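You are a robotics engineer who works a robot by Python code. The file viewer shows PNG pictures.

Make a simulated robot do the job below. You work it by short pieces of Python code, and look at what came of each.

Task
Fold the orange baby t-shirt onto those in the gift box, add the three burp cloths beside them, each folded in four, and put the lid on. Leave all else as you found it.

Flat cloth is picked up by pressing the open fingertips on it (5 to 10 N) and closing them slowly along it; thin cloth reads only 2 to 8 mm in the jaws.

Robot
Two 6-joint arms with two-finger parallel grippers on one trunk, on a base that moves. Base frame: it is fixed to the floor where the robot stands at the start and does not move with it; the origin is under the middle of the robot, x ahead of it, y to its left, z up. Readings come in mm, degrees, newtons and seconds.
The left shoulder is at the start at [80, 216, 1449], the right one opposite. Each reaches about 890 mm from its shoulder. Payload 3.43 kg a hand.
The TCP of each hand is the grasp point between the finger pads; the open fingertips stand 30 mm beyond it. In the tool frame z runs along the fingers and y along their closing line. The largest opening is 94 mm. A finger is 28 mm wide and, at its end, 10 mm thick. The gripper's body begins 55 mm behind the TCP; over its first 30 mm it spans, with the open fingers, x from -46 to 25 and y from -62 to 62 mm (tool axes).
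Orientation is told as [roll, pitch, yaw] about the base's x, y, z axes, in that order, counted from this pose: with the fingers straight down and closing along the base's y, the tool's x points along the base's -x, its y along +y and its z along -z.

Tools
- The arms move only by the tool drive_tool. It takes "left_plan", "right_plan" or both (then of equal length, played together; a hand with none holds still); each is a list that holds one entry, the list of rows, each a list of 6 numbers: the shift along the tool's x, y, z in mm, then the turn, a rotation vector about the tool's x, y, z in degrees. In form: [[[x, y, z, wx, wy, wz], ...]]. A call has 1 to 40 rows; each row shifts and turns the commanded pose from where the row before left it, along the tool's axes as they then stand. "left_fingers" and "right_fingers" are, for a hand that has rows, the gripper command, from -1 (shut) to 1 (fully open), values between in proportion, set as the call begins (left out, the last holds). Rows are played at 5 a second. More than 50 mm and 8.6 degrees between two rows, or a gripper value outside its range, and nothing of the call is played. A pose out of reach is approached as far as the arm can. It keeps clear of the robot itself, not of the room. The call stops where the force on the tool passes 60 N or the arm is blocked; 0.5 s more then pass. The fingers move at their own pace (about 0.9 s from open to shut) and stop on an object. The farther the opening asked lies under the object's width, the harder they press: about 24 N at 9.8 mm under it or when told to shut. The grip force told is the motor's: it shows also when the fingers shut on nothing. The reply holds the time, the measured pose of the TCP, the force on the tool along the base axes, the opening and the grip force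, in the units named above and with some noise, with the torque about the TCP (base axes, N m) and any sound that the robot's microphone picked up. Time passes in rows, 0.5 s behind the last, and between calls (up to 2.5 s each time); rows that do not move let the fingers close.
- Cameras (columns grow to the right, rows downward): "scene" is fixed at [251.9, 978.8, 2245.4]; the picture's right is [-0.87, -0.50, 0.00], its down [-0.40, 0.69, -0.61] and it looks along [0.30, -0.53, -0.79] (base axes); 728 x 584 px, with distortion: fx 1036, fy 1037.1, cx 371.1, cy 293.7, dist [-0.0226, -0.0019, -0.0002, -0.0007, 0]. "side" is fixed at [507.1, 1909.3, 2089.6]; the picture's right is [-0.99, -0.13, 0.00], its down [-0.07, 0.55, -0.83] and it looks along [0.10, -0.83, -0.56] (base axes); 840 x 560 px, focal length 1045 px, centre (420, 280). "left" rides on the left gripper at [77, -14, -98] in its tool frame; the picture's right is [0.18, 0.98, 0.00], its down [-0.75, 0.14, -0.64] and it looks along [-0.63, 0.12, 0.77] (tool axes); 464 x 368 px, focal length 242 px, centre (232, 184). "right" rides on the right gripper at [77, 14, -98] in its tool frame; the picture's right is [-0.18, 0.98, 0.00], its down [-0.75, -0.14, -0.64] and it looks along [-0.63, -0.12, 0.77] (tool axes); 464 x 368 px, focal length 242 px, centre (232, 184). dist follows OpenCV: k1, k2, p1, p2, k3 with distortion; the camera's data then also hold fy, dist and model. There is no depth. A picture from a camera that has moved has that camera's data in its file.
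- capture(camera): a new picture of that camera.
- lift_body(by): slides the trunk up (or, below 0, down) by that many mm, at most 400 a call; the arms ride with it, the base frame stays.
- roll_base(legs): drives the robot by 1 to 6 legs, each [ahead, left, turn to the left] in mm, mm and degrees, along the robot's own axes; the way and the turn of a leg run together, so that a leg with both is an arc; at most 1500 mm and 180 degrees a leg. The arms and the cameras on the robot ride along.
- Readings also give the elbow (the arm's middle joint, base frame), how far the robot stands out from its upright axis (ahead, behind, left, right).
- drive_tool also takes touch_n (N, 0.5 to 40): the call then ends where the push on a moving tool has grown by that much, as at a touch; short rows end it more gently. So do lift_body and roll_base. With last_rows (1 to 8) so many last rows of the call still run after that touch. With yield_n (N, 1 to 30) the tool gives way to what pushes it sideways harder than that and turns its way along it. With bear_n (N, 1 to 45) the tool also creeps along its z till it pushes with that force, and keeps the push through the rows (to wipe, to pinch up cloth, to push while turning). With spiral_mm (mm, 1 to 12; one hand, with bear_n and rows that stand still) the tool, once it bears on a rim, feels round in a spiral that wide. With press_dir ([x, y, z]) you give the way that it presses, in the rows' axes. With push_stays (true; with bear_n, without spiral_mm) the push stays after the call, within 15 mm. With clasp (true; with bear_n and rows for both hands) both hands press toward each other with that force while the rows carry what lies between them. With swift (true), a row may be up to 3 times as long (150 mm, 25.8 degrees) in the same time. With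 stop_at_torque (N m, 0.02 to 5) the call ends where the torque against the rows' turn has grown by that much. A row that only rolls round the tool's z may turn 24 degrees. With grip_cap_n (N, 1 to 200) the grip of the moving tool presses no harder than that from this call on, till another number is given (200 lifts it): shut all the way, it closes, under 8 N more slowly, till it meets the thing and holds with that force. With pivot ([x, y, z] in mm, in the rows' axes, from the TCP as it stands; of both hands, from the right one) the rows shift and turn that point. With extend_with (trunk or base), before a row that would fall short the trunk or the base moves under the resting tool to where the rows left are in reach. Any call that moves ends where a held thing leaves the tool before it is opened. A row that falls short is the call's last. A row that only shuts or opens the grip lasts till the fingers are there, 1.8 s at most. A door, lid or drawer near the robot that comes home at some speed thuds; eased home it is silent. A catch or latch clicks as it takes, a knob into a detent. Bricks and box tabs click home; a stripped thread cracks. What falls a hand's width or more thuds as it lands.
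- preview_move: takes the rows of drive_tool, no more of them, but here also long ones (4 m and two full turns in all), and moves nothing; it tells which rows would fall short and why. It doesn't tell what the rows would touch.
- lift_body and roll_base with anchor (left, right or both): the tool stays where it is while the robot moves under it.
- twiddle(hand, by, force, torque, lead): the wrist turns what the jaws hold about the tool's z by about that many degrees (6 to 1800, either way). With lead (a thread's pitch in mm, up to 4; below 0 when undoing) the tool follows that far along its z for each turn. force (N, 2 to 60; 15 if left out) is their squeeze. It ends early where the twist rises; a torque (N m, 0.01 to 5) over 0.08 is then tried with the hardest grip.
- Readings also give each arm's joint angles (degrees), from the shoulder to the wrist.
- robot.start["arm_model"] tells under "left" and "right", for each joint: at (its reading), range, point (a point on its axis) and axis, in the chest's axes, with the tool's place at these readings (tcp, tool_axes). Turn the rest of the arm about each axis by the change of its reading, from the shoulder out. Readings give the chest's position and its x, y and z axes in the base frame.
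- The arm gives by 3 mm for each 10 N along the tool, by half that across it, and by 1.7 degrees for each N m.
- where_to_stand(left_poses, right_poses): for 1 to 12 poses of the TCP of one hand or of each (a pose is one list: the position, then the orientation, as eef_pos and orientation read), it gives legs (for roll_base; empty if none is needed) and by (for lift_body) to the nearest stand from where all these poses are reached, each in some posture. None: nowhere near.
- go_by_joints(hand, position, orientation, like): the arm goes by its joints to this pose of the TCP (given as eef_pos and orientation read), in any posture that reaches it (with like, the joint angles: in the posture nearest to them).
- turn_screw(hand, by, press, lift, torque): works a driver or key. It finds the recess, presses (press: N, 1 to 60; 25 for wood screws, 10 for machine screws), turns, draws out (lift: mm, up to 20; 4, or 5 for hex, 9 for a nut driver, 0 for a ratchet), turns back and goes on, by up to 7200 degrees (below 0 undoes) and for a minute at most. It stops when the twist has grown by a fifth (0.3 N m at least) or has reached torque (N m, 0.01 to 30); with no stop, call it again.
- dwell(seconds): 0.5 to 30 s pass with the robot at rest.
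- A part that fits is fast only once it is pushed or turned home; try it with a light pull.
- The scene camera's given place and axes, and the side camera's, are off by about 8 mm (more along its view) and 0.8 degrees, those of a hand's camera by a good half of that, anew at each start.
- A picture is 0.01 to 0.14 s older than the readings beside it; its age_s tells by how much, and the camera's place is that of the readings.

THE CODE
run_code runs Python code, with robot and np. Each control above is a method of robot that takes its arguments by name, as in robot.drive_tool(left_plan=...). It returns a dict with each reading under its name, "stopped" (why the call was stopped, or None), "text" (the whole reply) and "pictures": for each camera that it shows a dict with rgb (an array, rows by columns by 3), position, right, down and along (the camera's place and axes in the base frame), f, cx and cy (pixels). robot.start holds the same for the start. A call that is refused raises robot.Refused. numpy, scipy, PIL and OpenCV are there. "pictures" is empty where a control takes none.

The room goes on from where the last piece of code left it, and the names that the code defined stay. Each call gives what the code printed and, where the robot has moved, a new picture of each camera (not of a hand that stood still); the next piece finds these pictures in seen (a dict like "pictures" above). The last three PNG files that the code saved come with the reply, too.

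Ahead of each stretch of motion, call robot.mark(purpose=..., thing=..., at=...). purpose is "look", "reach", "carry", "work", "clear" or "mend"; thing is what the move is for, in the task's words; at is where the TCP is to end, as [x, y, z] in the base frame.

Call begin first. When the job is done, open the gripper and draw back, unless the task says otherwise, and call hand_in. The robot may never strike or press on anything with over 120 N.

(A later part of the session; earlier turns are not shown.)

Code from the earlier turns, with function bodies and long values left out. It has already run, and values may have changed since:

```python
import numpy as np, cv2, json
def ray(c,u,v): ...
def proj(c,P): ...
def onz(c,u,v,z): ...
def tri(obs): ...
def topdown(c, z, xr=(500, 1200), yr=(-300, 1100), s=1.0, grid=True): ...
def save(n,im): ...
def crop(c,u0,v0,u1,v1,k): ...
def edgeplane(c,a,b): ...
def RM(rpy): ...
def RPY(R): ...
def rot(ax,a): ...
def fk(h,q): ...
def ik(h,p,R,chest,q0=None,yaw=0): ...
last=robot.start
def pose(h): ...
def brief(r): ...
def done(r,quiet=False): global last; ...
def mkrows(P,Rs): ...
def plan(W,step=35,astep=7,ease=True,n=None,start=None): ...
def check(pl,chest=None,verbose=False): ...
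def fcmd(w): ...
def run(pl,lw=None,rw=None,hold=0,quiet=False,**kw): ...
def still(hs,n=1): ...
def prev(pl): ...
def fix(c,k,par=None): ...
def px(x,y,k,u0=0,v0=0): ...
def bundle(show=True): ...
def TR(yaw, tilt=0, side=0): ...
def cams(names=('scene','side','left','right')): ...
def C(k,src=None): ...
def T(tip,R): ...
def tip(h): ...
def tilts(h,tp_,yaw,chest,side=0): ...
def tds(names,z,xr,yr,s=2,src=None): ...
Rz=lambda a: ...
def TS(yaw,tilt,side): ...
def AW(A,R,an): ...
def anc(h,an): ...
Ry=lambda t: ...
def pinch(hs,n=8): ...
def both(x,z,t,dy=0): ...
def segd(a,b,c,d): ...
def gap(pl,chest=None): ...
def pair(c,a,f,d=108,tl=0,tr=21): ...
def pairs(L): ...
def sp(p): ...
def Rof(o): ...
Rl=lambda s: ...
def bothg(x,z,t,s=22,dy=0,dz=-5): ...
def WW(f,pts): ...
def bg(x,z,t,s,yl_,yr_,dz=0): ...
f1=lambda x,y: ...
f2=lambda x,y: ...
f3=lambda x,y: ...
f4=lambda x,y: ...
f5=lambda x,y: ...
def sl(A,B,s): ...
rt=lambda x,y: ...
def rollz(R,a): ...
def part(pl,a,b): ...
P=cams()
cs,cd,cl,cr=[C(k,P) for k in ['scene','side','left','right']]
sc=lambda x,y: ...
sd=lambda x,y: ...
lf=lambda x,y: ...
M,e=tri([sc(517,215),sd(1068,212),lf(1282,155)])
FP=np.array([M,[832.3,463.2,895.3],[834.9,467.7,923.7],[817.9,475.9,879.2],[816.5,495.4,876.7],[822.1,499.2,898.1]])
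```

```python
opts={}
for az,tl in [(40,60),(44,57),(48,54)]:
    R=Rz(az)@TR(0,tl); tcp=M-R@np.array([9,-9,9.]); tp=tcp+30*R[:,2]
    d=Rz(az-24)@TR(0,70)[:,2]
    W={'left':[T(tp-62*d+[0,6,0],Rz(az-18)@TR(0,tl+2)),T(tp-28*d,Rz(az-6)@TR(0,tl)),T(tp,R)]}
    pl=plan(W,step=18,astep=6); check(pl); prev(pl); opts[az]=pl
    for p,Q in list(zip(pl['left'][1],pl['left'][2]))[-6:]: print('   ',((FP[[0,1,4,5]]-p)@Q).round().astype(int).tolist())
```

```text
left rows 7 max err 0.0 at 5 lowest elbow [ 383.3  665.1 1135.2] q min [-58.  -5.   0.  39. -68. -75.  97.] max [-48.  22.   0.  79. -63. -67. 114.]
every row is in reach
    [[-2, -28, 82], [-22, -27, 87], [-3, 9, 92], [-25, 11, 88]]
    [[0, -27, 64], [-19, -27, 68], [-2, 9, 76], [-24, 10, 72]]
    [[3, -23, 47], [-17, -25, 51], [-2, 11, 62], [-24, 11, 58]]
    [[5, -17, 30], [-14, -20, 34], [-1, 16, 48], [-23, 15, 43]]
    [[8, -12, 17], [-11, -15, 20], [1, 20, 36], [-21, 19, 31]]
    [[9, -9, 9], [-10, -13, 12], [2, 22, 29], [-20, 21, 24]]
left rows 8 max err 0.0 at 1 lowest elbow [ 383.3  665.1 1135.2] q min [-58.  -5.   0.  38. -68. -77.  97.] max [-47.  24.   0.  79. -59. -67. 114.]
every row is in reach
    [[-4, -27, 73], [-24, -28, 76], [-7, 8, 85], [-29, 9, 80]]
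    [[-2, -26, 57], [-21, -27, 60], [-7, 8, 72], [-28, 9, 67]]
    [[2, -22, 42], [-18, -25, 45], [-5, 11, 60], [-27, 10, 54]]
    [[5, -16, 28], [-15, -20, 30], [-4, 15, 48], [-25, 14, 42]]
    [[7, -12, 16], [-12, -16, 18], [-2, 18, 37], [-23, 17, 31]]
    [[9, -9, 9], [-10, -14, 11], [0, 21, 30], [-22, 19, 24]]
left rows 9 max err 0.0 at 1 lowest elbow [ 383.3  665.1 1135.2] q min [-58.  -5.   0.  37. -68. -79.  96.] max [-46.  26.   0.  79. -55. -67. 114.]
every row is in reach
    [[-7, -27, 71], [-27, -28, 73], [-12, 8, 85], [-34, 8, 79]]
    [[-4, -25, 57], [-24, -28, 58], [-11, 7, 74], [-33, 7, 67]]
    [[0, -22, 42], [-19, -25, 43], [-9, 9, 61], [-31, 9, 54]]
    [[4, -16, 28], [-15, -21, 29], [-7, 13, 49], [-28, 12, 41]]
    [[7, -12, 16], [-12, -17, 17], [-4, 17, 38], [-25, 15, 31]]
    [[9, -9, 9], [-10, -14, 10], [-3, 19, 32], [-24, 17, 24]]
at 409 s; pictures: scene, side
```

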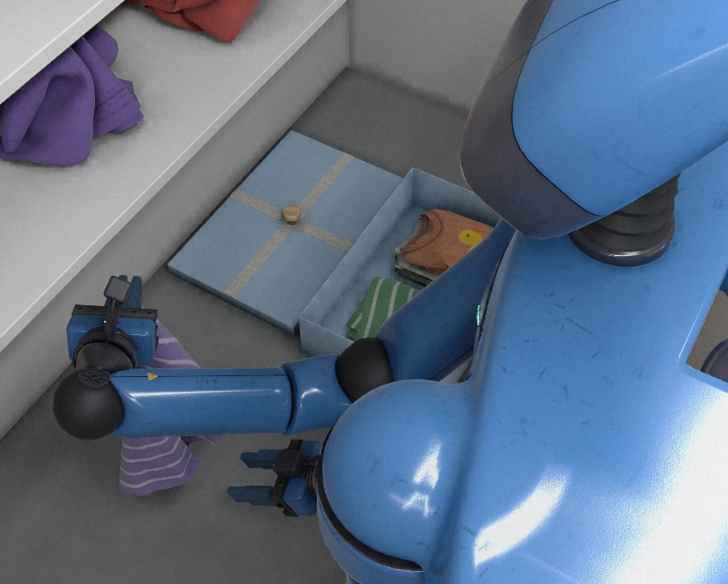

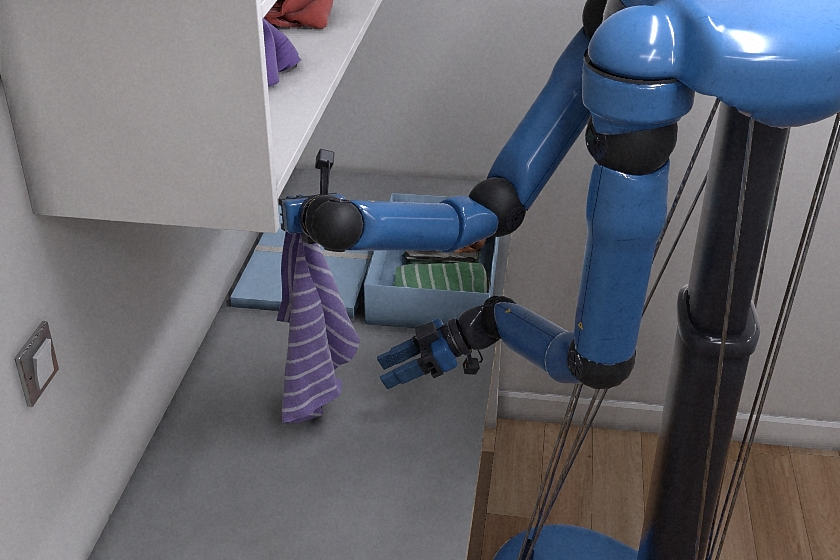

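```python
robot.mark(purpose='reach',thing='purple burp cloth',at=list(map(float,opts[48]['left'][1][-1].round())))
r=run(opts[48],lw=58)
P=cams(['scene','side','left'])
save('a',np.hstack([crop(P['scene'],150,425,250,525,7),crop(P['left'],180,90,290,190,7),crop(P['side'],290,330,380,430,7)]))
```

```text
t 411.4 stopped None chest [ 302.6  452.1 1499.3]
  left [812.5 463.  893.3] [ -0.3 -53.9  48.3] F [ 2.3  0.2 -1.2] w 58.0 g 0.1 q [-46.  26.   0.  38. -56. -78. 114.]
  right [ 877.3  459.7 1238.7] [-12.9  69.5 106.4] F [ 0.1 -1.4 -1.6] w 5.9 g 24.8 q [ -44.   37.    0.   74.  -75. -110. -101.]
   left joints allow a turn about the tool's z of: [280.0, -50.0]
at 412 s; pictures: scene, left, side
```

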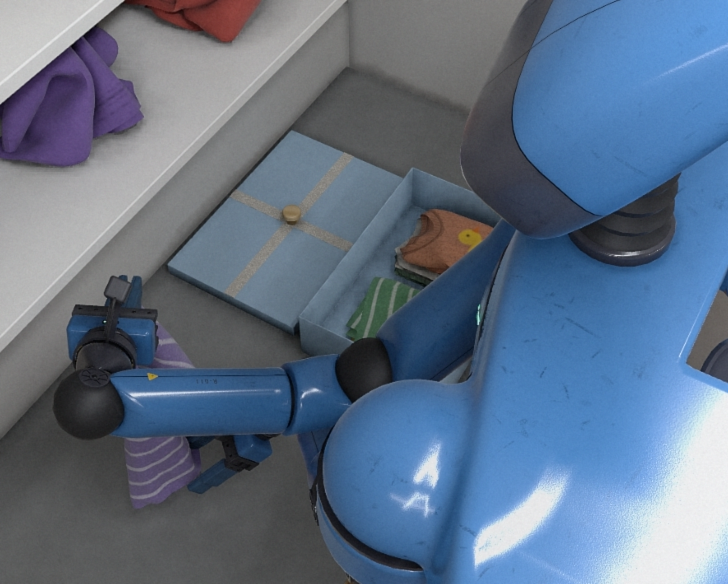

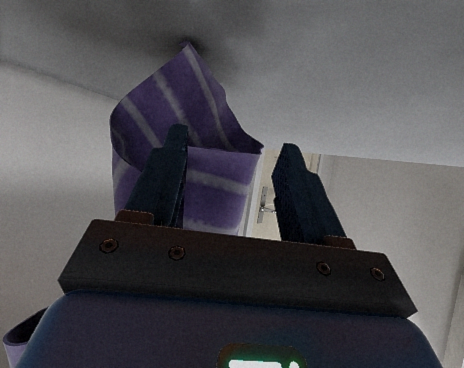

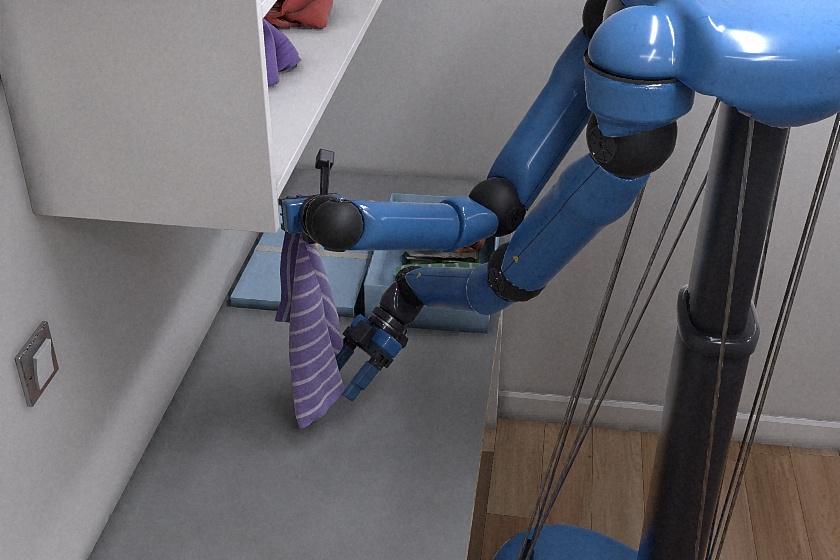

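```python
P=cams(['scene','side','left']); cs,cd,cl=[C(k,P) for k in ['scene','side','left']]
save('a',np.hstack([crop(P['scene'],160,425,230,505,10),crop(P['left'],160,110,280,190,10)]))
save('b',crop(P['side'],300,340,380,430,10))
p,R=pose('left')
for t in [(14,-29,30),(14,-29,10),(-14,-29,30),(14,29,30),(9,-9,9),(9,-20,9),(9,-25,20)]:
    q=p+R@np.array(t,float); print(t,((proj(cs,q[None])[0]-[160,425]+.5)*10).round(),((proj(cl,q[None])[0]-[160,110]+.5)*10).round()+[700,0])
```

```text
(14, -29, 30) [306. 314.] [989. 136.]
(14, -29, 10) [402. 246.] [935. 307.]
(-14, -29, 30) [176. 271.] [958. 524.]
(14, 29, 30) [392. 649.] [1938.  300.]
(9, -9, 9) [414. 349.] [1298.  458.]
(9, -20, 9) [397. 286.] [1095.  425.]
(9, -25, 20) [337. 295.] [1028.  307.]
at 412 s; pictures: a.png, b.png
```

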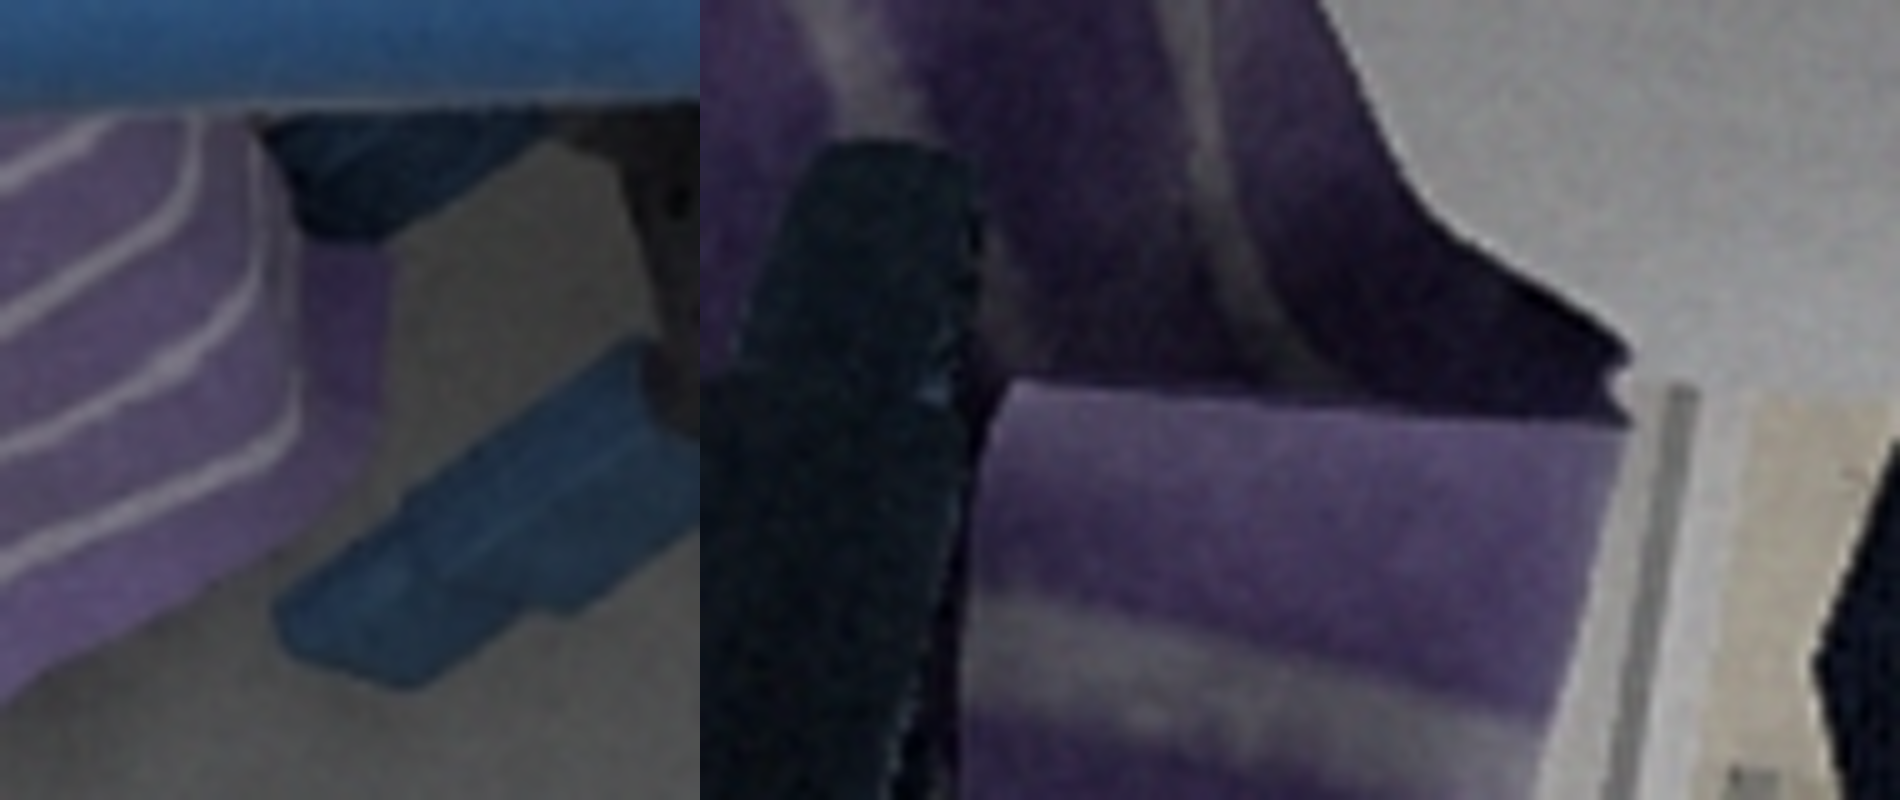

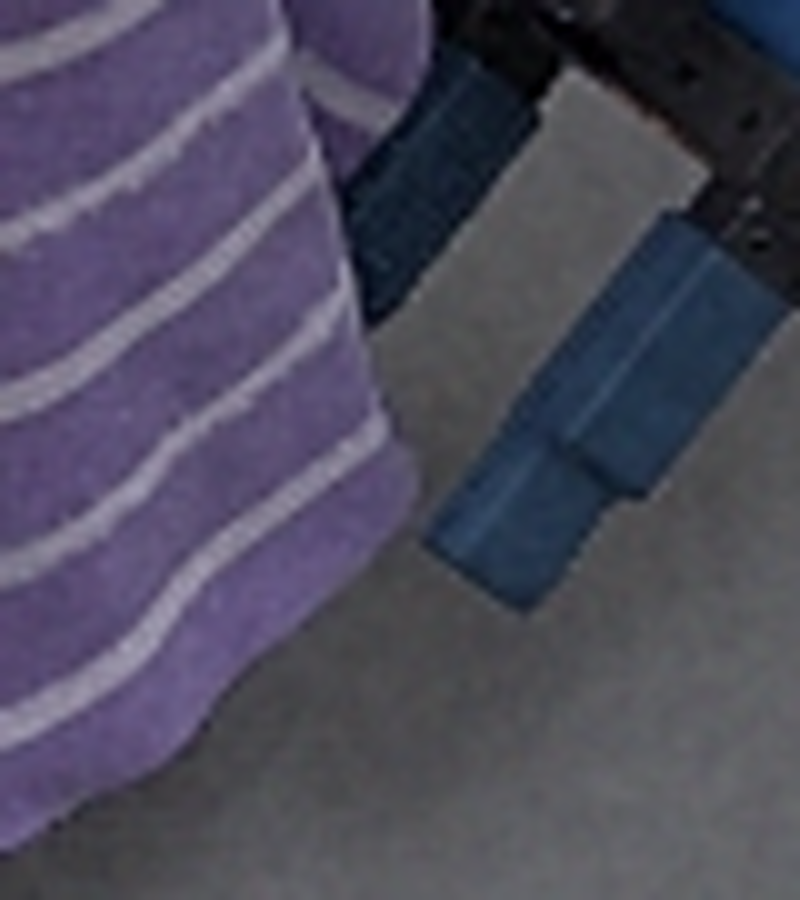

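```python
sc=lambda x,y:(cs,*px(x,y,10,160,425)); lf=lambda x,y:(cl,*px(x-700,y,10,160,110)); sd=lambda x,y:(cd,*px(x,y,10,300,340))
for nm,o in [('M',[sc(395,250),lf(1015,382)]),('s1',[sc(292,222),lf(965,650)]),('bend',[sc(380,455),lf(1625,428),sd(418,490)]),('bend s1',[sc(292,432),lf(1545,760),sd(382,422)])]:
    q,e=tri(o); print(nm,q,e,(R.T@(q-p)).round(1))
```

```text
M [832.  446.8 879.8] [1.0, 1.0] [ 10.4 -25.3   8.8]
s1 [841.8 456.  894.6] [0.6, 0.6] [ -9.5 -26.5  10.9]
bend [815.6 477.  875.7] [3.5, 3.3, 2.9] [ 6.8  7.1 20.5]
bend s1 [821.  485.8 896.4] [1.4, 1.6, 1.2] [-15.9   8.9  16.4]
at 412 s; pictures: none, as the robot has not moved
```

```python
p,R=pose('left')
pl=plan({'left':[(p+R@np.array([0,26,0.]),R)]},step=7); check(pl)
t=robot.preview_move(left_plan=[pl['left'][0]])['text']; print(t)
if 'every row' in t: r=run(pl)
P=cams(['scene','side','left']); cs,cd,cl=[C(k,P) for k in ['scene','side','left']]
save('a',np.hstack([crop(P['scene'],160,435,230,515,10),crop(P['left'],160,110,280,190,10)]))
save('b',crop(P['side'],300,340,380,430,10))
```

```text
left rows 6 max err 0.0 at 1 lowest elbow [ 487.4  558.7 1168.5] q min [-46.  19.   0.  38. -56. -80. 111.] max [-46.  26.   0.  49. -55. -77. 114.]
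every row is in reach
t 413.8 stopped None chest [ 302.4  452.2 1499.3]
  left [793.1 480.1 892.8] [ -0.3 -53.9  48.2] F [2.4 0.2 1.1] w 58.0 g 0.1 q [-46.  19.   0.  49. -55. -80. 111.]
  right [ 877.1  459.8 1238.7] [-12.9  69.5 106.4] F [ 0.1 -1.4 -1.5] w 5.9 g 23.8 q [ -44.   37.    0.   74.  -75. -110. -101.]
   left joints allow a turn about the tool's z of: [280.0, -60.0]
at 414 s; pictures: scene, left, side, a.png, b.png
```

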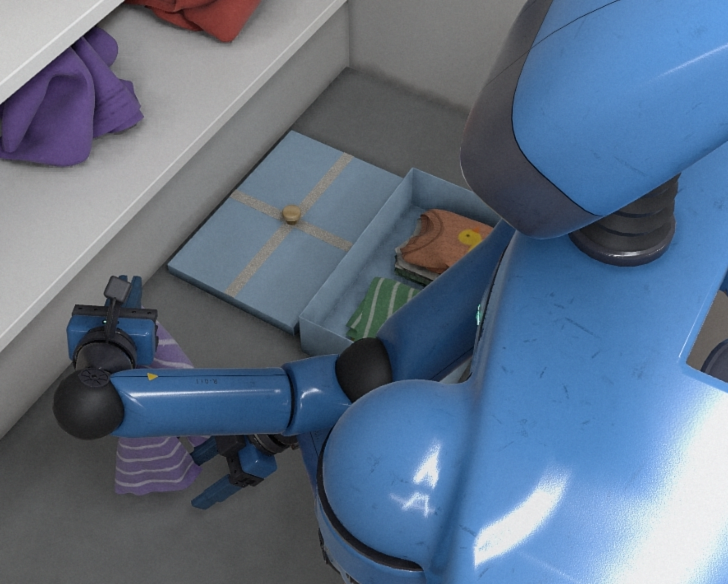

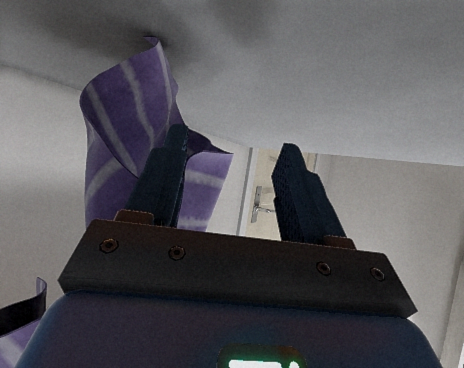

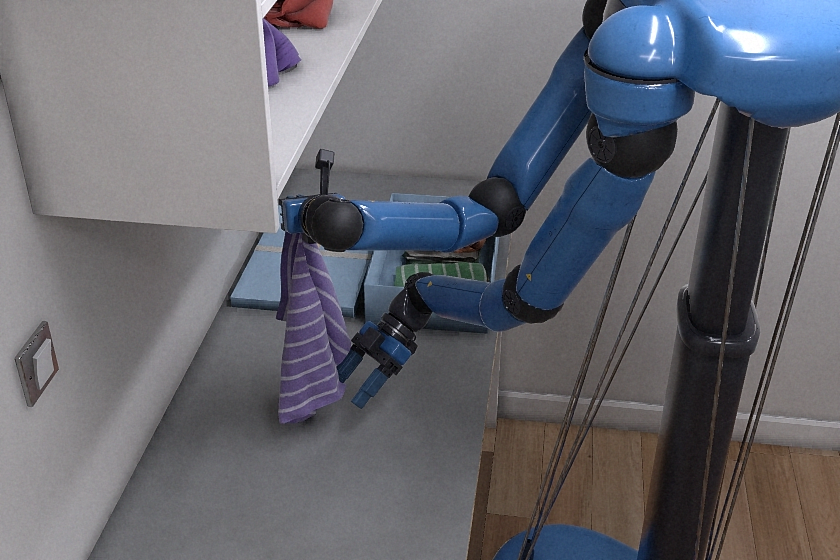

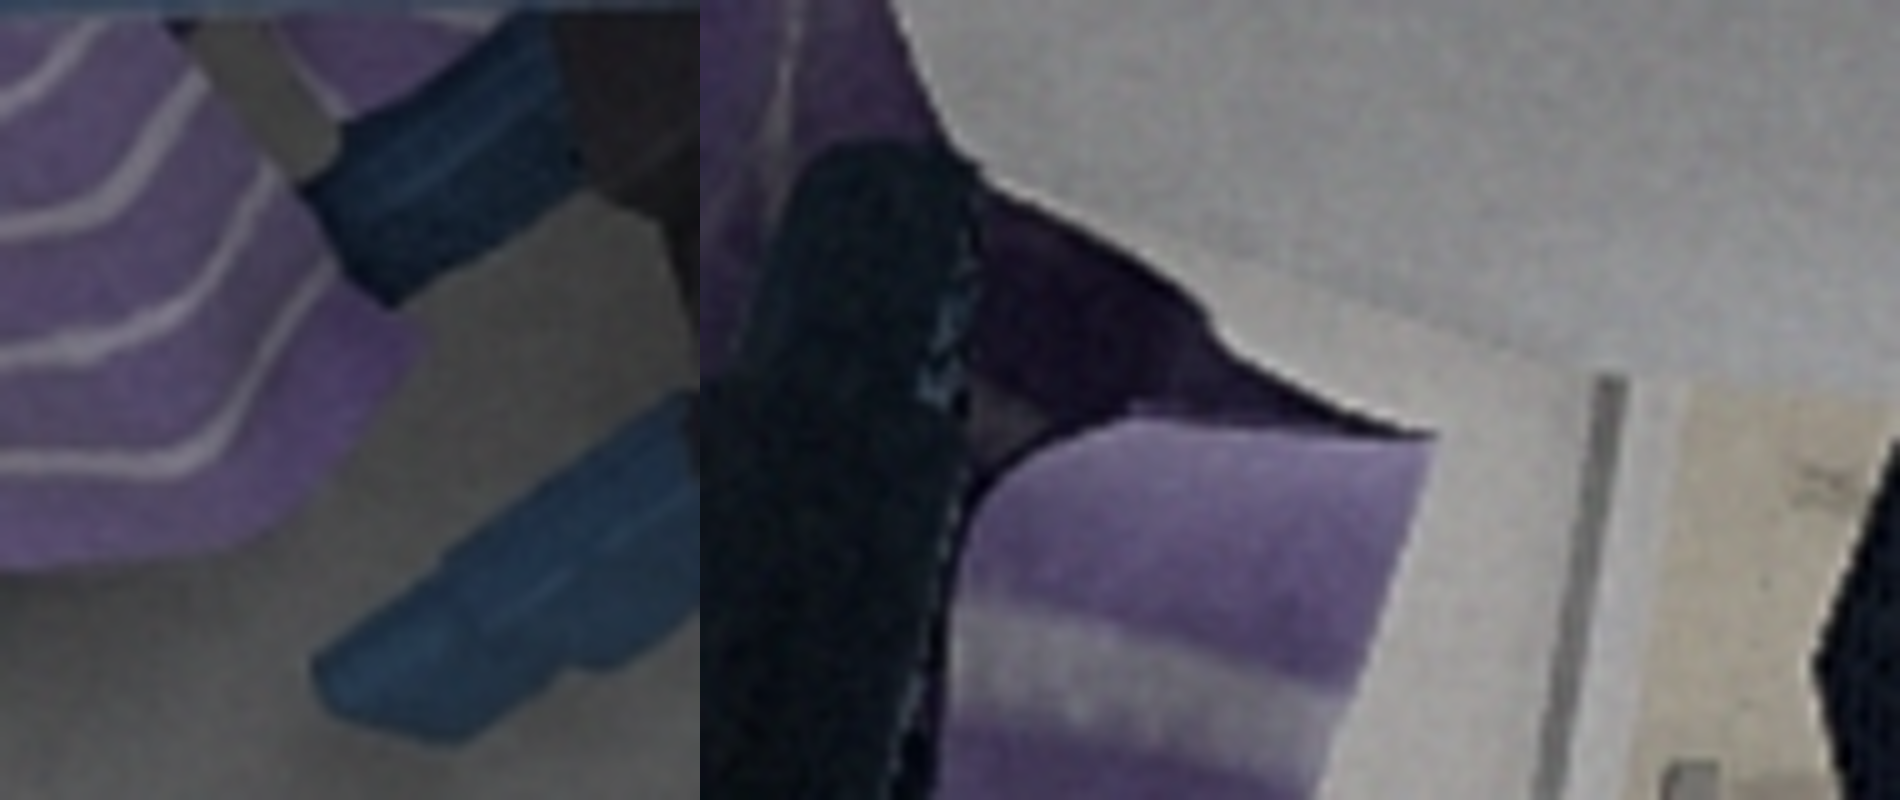

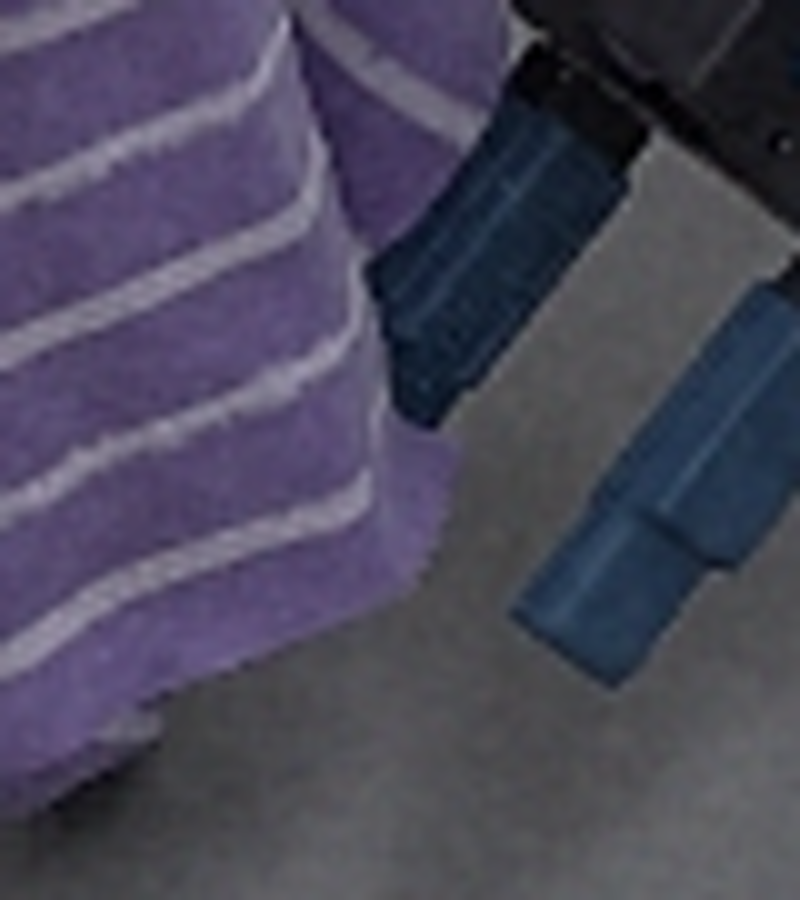

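```python
P=cams(['scene','side','left']); cs,cd,cl=[C(k,P) for k in ['scene','side','left']]
save('a',np.hstack([crop(P['scene'],160,435,230,515,10),crop(P['left'],160,110,280,190,10)]))
p,R=pose('left')
sc=lambda x,y:(cs,*px(x,y,10,160,435)); lf=lambda x,y:(cl,*px(x-700,y,10,160,110)); sd=lambda x,y:(cd,*px(x,y,10,300,340))
for nm,o in [('M',[sc(432,335),lf(1135,405),sd(465,445)]),('s1',[sc(328,270),lf(955,650),sd(380,405)]),('s2',[sc(268,180),sd(357,262)]),('bend',[sc(255,540),lf(1435,437),sd(410,590)]),('bend s1',[sc(195,465),lf(1335,740),sd(365,495)])]:
    q,e=tri(o); print(nm,q,e,(R.T@(q-p)).round(1))
```

```text
M [810.1 469.5 879.2] [1.3, 1.1, 0.8] [  8.9 -19.7  10.9]
s1 [824.3 473.9 892.9] [1.7, 1.3, 2.4] [ -9.6 -27.3  13.2]
s2 [827.2 476.1 923.9] [0.3, 0.3] [-36.8 -28.1  -2.2]
bend [814.8 506.6 875.7] [0.4, 0.7, 0.9] [-6.4  1.7 37.8]
bend s1 [821.  508.5 897.5] [0.6, 0.4, 0.3] [-27.2  -1.7  29.3]
at 415 s; pictures: a.png
```

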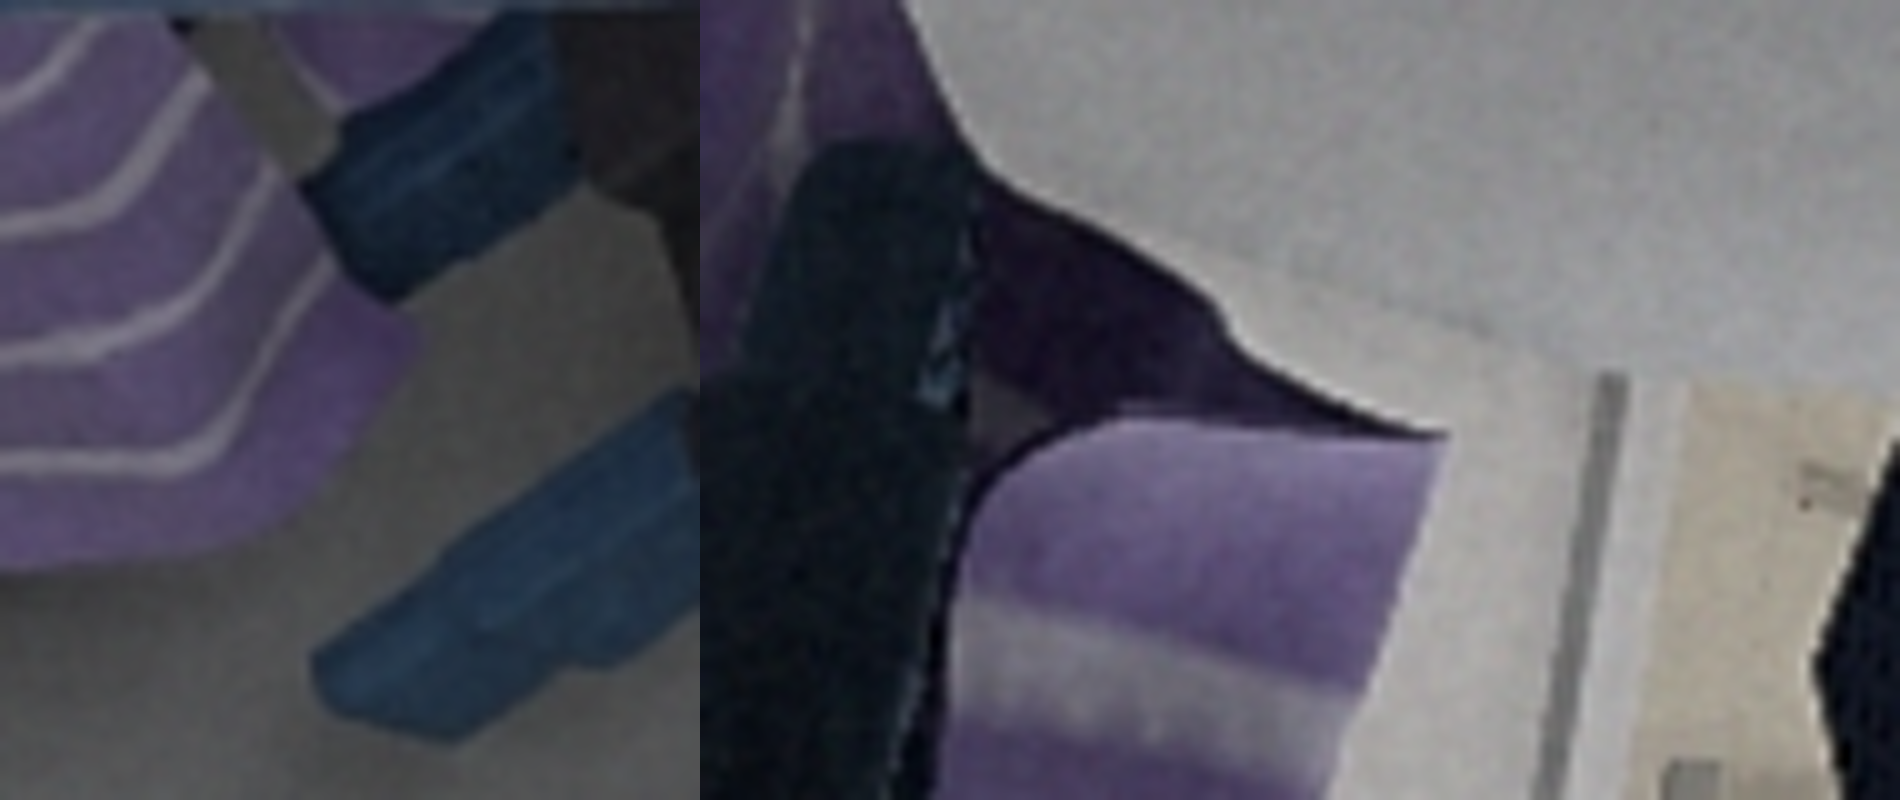

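```python
r=run({'left':([[0,0,4.,0,0,0],[0]*6,[0]*6,[0]*6,[0]*6],None,None)},lw=0,grip_cap_n=200)
P=cams(['scene','side','left'])
save('a',np.hstack([crop(P['scene'],160,435,240,515,10),crop(P['left'],170,100,280,180,10)]))
print(tip('left'),tip('right'),np.linalg.norm(tip('left')-tip('right')))
```

```text
t 416.5 stopped None chest [ 302.5  452.  1499.3]
  left [795.5 482.5 890.7] [ -0.2 -53.9  48.2] F [0.8 0.4 1.8] w 2.4 g 24.2 q [-46.  19.   0.  48. -55. -79. 111.]
  right [ 877.2  459.7 1238.7] [-12.9  69.5 106.4] F [ 0.  -1.4 -1.6] w 5.9 g 23.9 q [ -44.   37.    0.   74.  -75. -110. -101.]
   left joints allow a turn about the tool's z of: [280.0, -60.0]
[811.7 500.5 873. ] [ 891.4  435.3 1228.5] 370.0311100102227
at 417 s; pictures: scene, left, side, a.png
```

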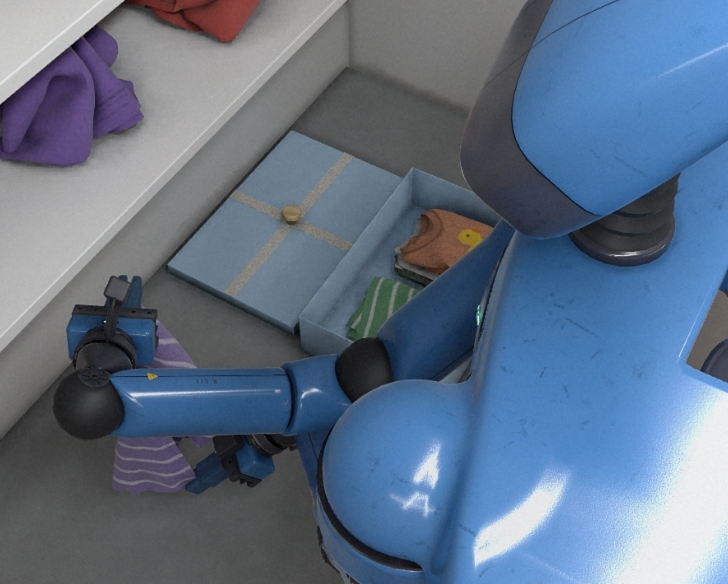

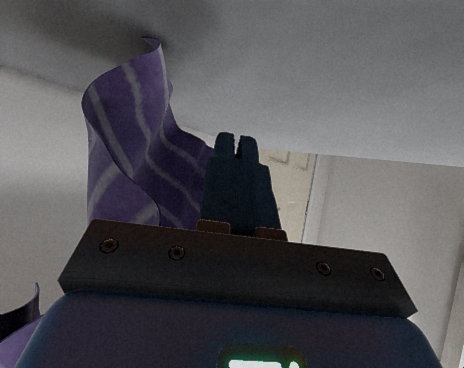

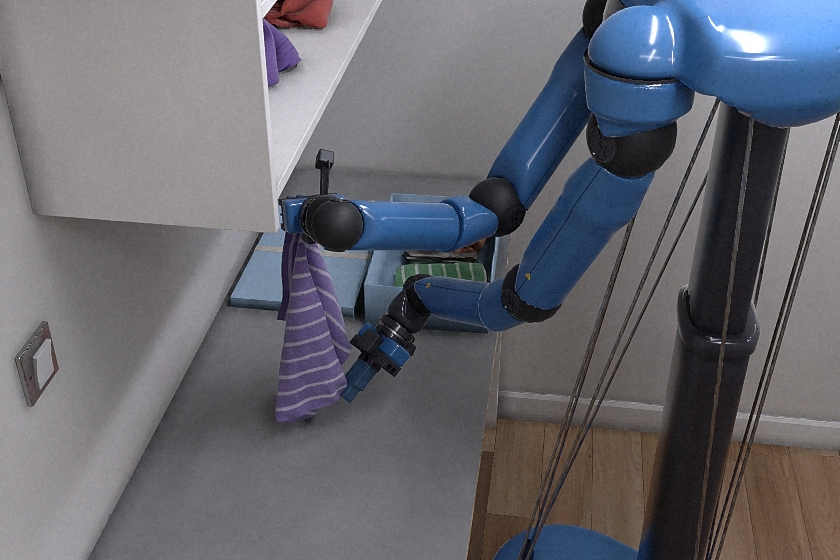

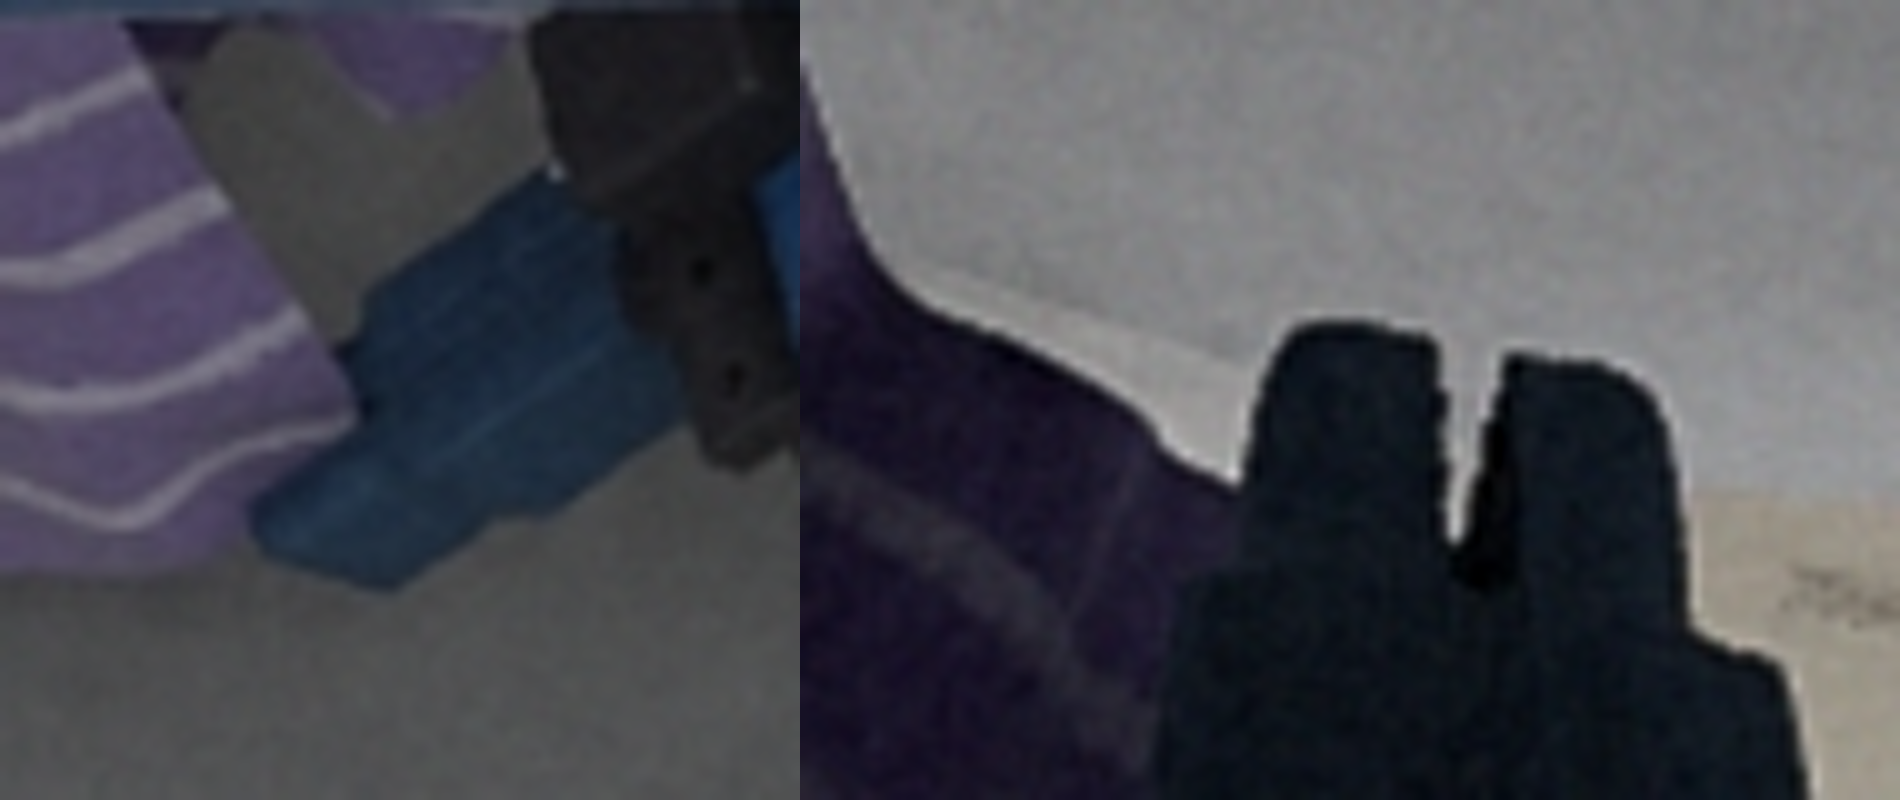

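```python
cc=cams()
save('a',np.hstack([cv2.resize(cc['scene']['rgb'],(728,584)),cv2.resize(cc['side']['rgb'],(876,584))]))
save('b',np.hstack([cc['left']['rgb'],cc['right']['rgb']]))
print(tip('left'),tip('right'))
for h in ['left','right']:
    p,R=pose(h); print(h,p.round(),R.round(2),last[h+'_joint angles'])
print(last['text'])
```

```text
[811.7 500.5 873. ] [ 891.4  435.3 1228.5]
left [796. 482. 891.] [[-0.4 -0.7  0.5]
 [-0.4  0.7  0.6]
 [-0.8 -0.  -0.6]] [-45.7, 19.2, 0.0, 47.9, -55.2, -79.3, 110.8]
right [ 877.  460. 1239.] [[ 0.1 -0.9  0.5]
 [-0.3 -0.5 -0.8]
 [ 0.9 -0.1 -0.3]] [-44.2, 36.7, 0.0, 74.1, -75.4, -109.8, -100.9]
time: 416.5
left_eef_pos: [795.5, 482.5, 890.7]
left_orientation: [-0.2, -53.9, 48.2]
left_contact_force: [0.8, 0.4, 1.8]
left_mean force: [1.09, 0.28, 1.61]
left_moment: [-0.28, 0.4, 0.39]
left_width: 2.4
left_grasp_force: 24.2
left_joint angles: [-45.7, 19.2, 0.0, 47.9, -55.2, -79.3, 110.8]
left_elbow: [489.0, 558.0, 1169.0]
right_eef_pos: [877.2, 459.7, 1238.7]
right_orientation: [-12.9, 69.5, 106.4]
right_contact_force: [0.0, -1.4, -1.6]
right_mean force: [0.04, -1.4, -1.57]
right_moment: [-0.1, 0.08, 0.26]
right_width: 5.9
right_grasp_force: 23.9
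right_joint angles: [-44.2, 36.7, 0.0, 74.1, -75.4, -109.8, -100.9]
right_elbow: [559.0, 409.0, 1231.0]
left joints allow a turn about the tool's z of: [280.0, -60.0]
trunk travel left (down, up): [-831.0, 9.0]
robot x, y, heading: [303.5, 450.3, -0.0]
stands out: [600.0, 410.0, 380.0, 380.0]
chest position: [302.5, 452.0, 1499.3]
chest axes: [[1.0, 0.004, -0.0002], [-0.004, 1.0, 0.0], [0.0002, 0.0, 1.0]]
at 418 s; pictures: a.png, b.png
```

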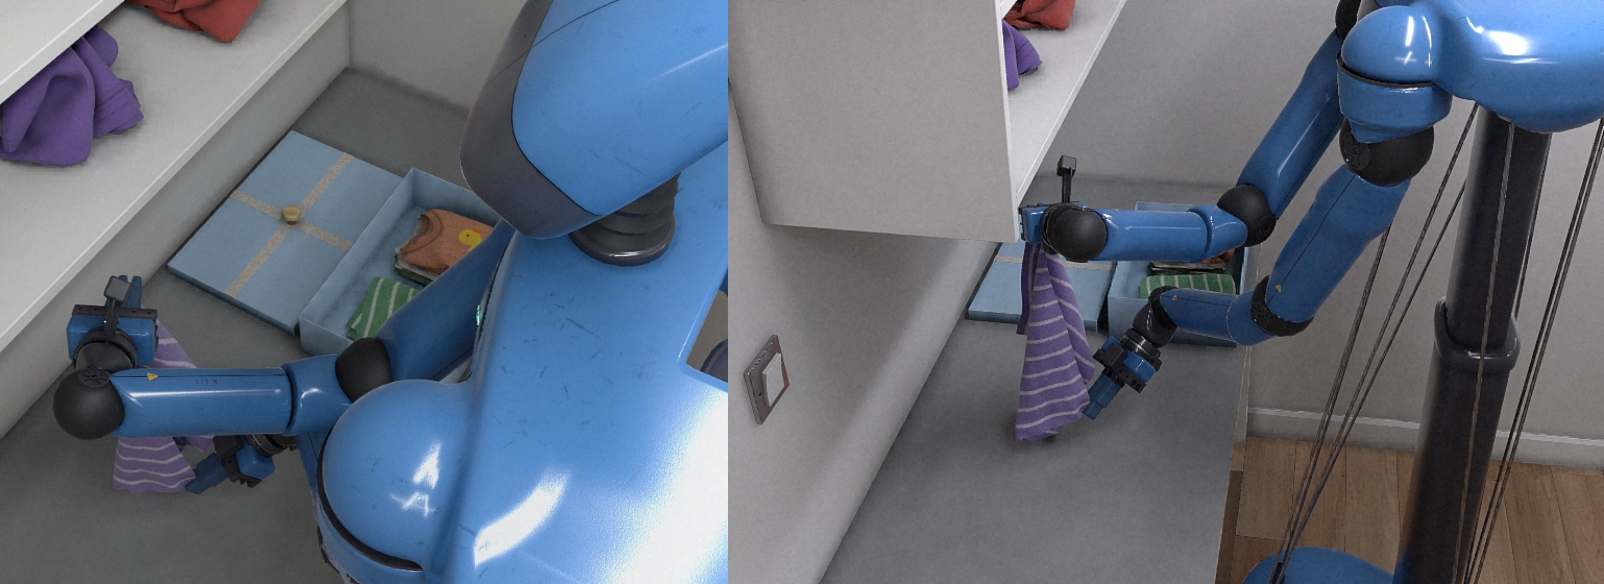

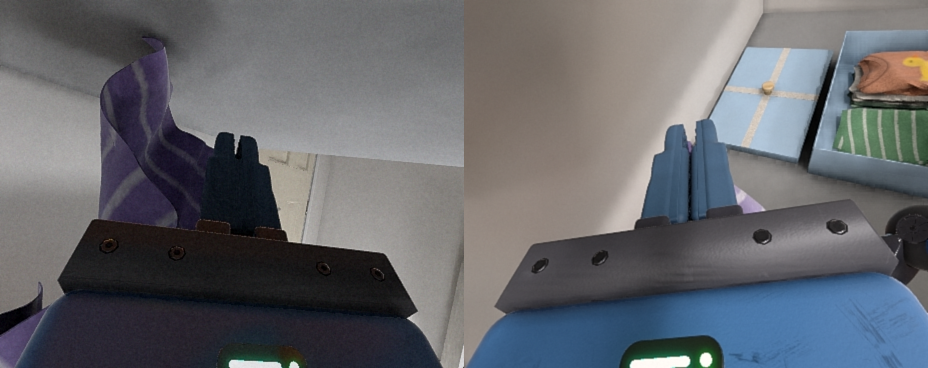

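```python
RL0=pose('left')[1]; RR0=pose('right')[1]
RLf=TR(-90,20,22); RRf=TR(90,20,-22)
def twist(pl):
    out=[]
    for pL,QL,pR,QR in zip(pl['left'][1],pl['left'][2],pl['right'][1],pl['right'][2]):
        tl=pL+30*QL[:,2]; tr=pR+30*QR[:,2]; e=tl-tr; d=np.linalg.norm(e); e/=d
        def s(Q):
            v=np.cos(np.radians(36))*Q[:,2]-np.sin(np.radians(36))*Q[:,0]; v=v-e*(v@e); return v/np.linalg.norm(v)
        def ed(Q): return -np.sin(np.radians(36))*Q[:,2]-np.cos(np.radians(36))*Q[:,0]
        a,b=s(QR),s(QL)
        out.append((round(d),round(np.degrees(np.arctan2(np.cross(a,b)@e,a@b))),round(np.degrees(np.arccos(ed(QL)@-e))),round(np.degrees(np.arccos(ed(QR)@e)))))
    return out
W={'left':[T((805,545,920),sl(RL0,RLf,.33)),T((790,590,1000),sl(RL0,RLf,.68)),T((770,597,1085),RLf)],
   'right':[T((850,385,1215),sl(RR0,RRf,.33)),T((800,305,1165),sl(RR0,RRf,.68)),T((770,252,1085),RRf)]}
pl=plan(W,step=25,astep=6)
check(pl,verbose=True); g=gap(pl); print(g.T); print(twist(pl)); prev(pl)
```

```text
left rows 26 max err 0.0 at 25 lowest elbow [ 393.1  661.3 1135.5] q min [ -46.   -4.    0.   48.  -55. -112.  -82.] max [-27.  19.   0. 121. -29. -77. 111.]
    [795.5 482.5 890.7] 0.0 [-46.  19.   0.  48. -55. -79. 111.]
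    [795.1 485.3 892.7] 0.0 [-45.  18.   0.  50. -55. -79. 107.]
    [794.4 490.3 896.5] 0.0 [-45.  16.   0.  55. -55. -79. 100.]
    [793.5 496.5 901.8] 0.0 [-44.  13.   0.  60. -54. -79.  92.]
    [792.6 502.6 907.4] 0.0 [-43.  11.   0.  64. -53. -78.  84.]
    [791.6 508.7 913.5] 0.0 [-43.   9.   0.  69. -53. -78.  75.]
    [790.5 514.7 920. ] 0.0 [-42.   7.   0.  73. -51. -77.  67.]
    [789.4 520.7 926.8] 0.0 [-41.   5.   0.  77. -50. -77.  59.]
    [788.3 526.6 934. ] 0.0 [-40.   4.   0.  80. -49. -77.  51.]
    [787.1 532.5 941.4] 0.0 [-39.   2.   0.  84. -47. -77.  43.]
    [785.9 538.9 949.5] 0.0 [-38.   1.   0.  88. -46. -77.  35.]
    [784.6 545.7 958.3] 0.0 [-36.  -1.   0.  91. -44. -77.  27.]
    [783.3 552.7 967.7] 0.0 [-35.  -2.   0.  94. -42. -78.  18.]
    [781.9 559.6 977.7] 0.0 [-34.  -3.   0.  98. -40. -79.   9.]
    [780.4 566.  988. ] 0.0 [-32.  -3.   0. 101. -38. -80.   0.]
    [778.9 571.5 998.5] 0.0 [-31.  -4.   0. 104. -36. -82.  -8.]
    [ 777.3  576.  1009.1] 0.0 [-30.  -4.   0. 106. -34. -84. -16.]
    [ 775.7  579.1 1019.6] 0.0 [-29.  -4.   0. 108. -33. -86. -24.]
    [ 774.   580.6 1030.1] 0.0 [-28.  -3.   0. 110. -32. -89. -31.]
    [ 772.3  582.  1040.7] 0.0 [-28.  -2.   0. 112. -31. -92. -38.]
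    [ 770.5  583.2 1051.5] 0.0 [-27.  -2.   0. 114. -30. -95. -45.]
    [ 768.6  584.2 1062.5] 0.0 [-27.  -1.   0. 115. -30. -98. -52.]
    [ 766.6  585.1 1073.7] 0.0 [ -27.   -0.    0.  117.  -29. -101.  -59.]
    [ 764.5  585.8 1085. ] 0.0 [ -27.    1.    0.  118.  -29. -104.  -66.]
    [ 762.4  586.2 1096.5] 0.0 [ -27.    2.    0.  119.  -30. -108.  -73.]
    [ 760.7  586.4 1105.9] 0.0 [ -27.    3.    0.  120.  -30. -110.  -79.]
    [ 759.7  586.4 1111.1] 0.0 [ -27.    4.    0.  121.  -30. -112.  -82.]
right rows 26 max err 14.9 at 15 lowest elbow [ 421.9  249.  1137.5] q min [ -44.    1.    0.   74.  -75. -115. -102.] max [ -18.   37.    0.  125.  -28. -109.  -89.]
    [ 877.2  459.7 1238.7] 0.0 [ -44.   37.    0.   74.  -75. -110. -101.]
    [ 875.1  457.4 1238.7] 0.0 [ -44.   36.    0.   75.  -75. -110. -101.]
    [ 871.4  453.1 1238.5] 0.0 [ -44.   35.    0.   77.  -74. -111. -101.]
    [ 866.7  447.4 1238. ] 0.0 [ -44.   34.    0.   80.  -73. -111. -102.]
    [ 861.9  441.2 1237.4] 0.0 [ -43.   33.    0.   83.  -71. -112. -102.]
    [ 856.9  434.6 1236.5] 0.0 [ -43.   32.    0.   86.  -70. -113. -102.]
    [ 851.9  427.7 1235.4] 0.0 [ -42.   31.    0.   89.  -69. -114. -102.]
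    [ 846.9  420.5 1234.2] 0.0 [ -42.   30.    0.   92.  -68. -115. -102.]
    [ 841.7  413.  1232.9] 1.3 [ -41.   29.    0.   94.  -66. -115. -102.]
    [ 836.5  405.1 1231.5] 4.9 [ -40.   27.    0.   97.  -65. -115. -102.]
    [ 830.9  396.5 1229.1] 8.2 [ -39.   26.    0.  100.  -63. -115. -102.]
    [ 825.   386.9 1225.7] 10.9 [ -38.   24.    0.  103.  -62. -115. -102.]
    [ 819.   376.6 1221.2] 12.9 [ -37.   22.    0.  105.  -60. -115. -101.]
    [ 812.9  365.9 1215.9] 14.2 [ -36.   20.    0.  108.  -58. -115. -101.]
    [ 806.9  355.2 1210. ] 14.9 [ -35.   18.    0.  111.  -56. -115. -100.]
    [ 801.1  344.6 1203.7] 14.9 [ -34.   16.    0.  113.  -54. -115.  -99.]
    [ 795.6  334.5 1197. ] 14.3 [ -32.   15.    0.  115.  -52. -115.  -99.]
    [ 790.6  325.  1190.2] 13.3 [ -31.   13.    0.  117.  -49. -115.  -98.]
    [ 786.1  316.5 1183.2] 11.7 [ -30.   12.    0.  119.  -47. -115.  -97.]
    [ 781.8  308.2 1175.5] 9.3 [ -28.   10.    0.  120.  -44. -115.  -96.]
    [ 777.7  300.2 1166.9] 6.1 [ -27.    9.    0.  122.  -42. -115.  -95.]
    [ 773.8  292.4 1157.5] 2.1 [ -25.    8.    0.  123.  -39. -115.  -94.]
    [ 770.1  284.9 1147.5] 0.0 [ -23.    6.    0.  124.  -37. -114.  -93.]
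    [ 766.6  277.7 1136.9] 0.0 [ -22.    4.    0.  124.  -34. -113.  -92.]
    [ 763.4  270.8 1125.7] 0.0 [ -20.    3.    0.  124.  -31. -111.  -90.]
    [ 761.   265.5 1116.5] 0.0 [ -18.    1.    0.  125.  -29. -110.  -89.]
    [ 759.7  262.6 1111.1] 0.0 [ -18.    1.    0.  124.  -28. -109.  -89.]
gap fore-fore 138 fore-hand 154 hand-hand 157
[[138 142 148 153 157 159 159 160 159 159 158 157 156 155 154 154 154 155 154 155 155 157 158 162 168 175 179]
 [257 252 243 231 220 209 199 190 181 174 167 162 158 155 154 154 154 155 154 155 155 157 158 162 168 175 179]
 [334 330 322 311 299 286 274 261 249 237 225 213 202 193 185 178 172 167 163 160 158 157 158 162 168 175 179]]
[(370, -99, 16, 42), (368, -97, 15, 42), (365, -94, 12, 42), (361, -89, 10, 43), (356, -85, 8, 43), (352, -81, 7, 43), (348, -78, 7, 43), (344, -74, 8, 42), (341, -70, 9, 42), (338, -66, 10, 42), (335, -62, 11, 41), (333, -58, 12, 40), (331, -54, 13, 38), (330, -50, 13, 37), (329, -45, 13, 35), (330, -41, 12, 33), (330, -37, 12, 32), (330, -33, 11, 30), (329, -29, 9, 29), (329, -25, 8, 28), (329, -21, 6, 26), (330, -17, 5, 24), (332, -13, 6, 23), (335, -9, 8, 21), (339, -5, 12, 19), (342, -2, 15, 18), (345, 0, 17, 17)]
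right hand would fall short: row 10, 12 (row 10: joint 5 at its end (1 is at the shoulder); short by 11.0 mm and 2.0 degrees; another posture of the arm reaches the last pose; with extend_with the robot looks for a place from which the rows are in reach)
at 418 s; pictures: scene, side
```

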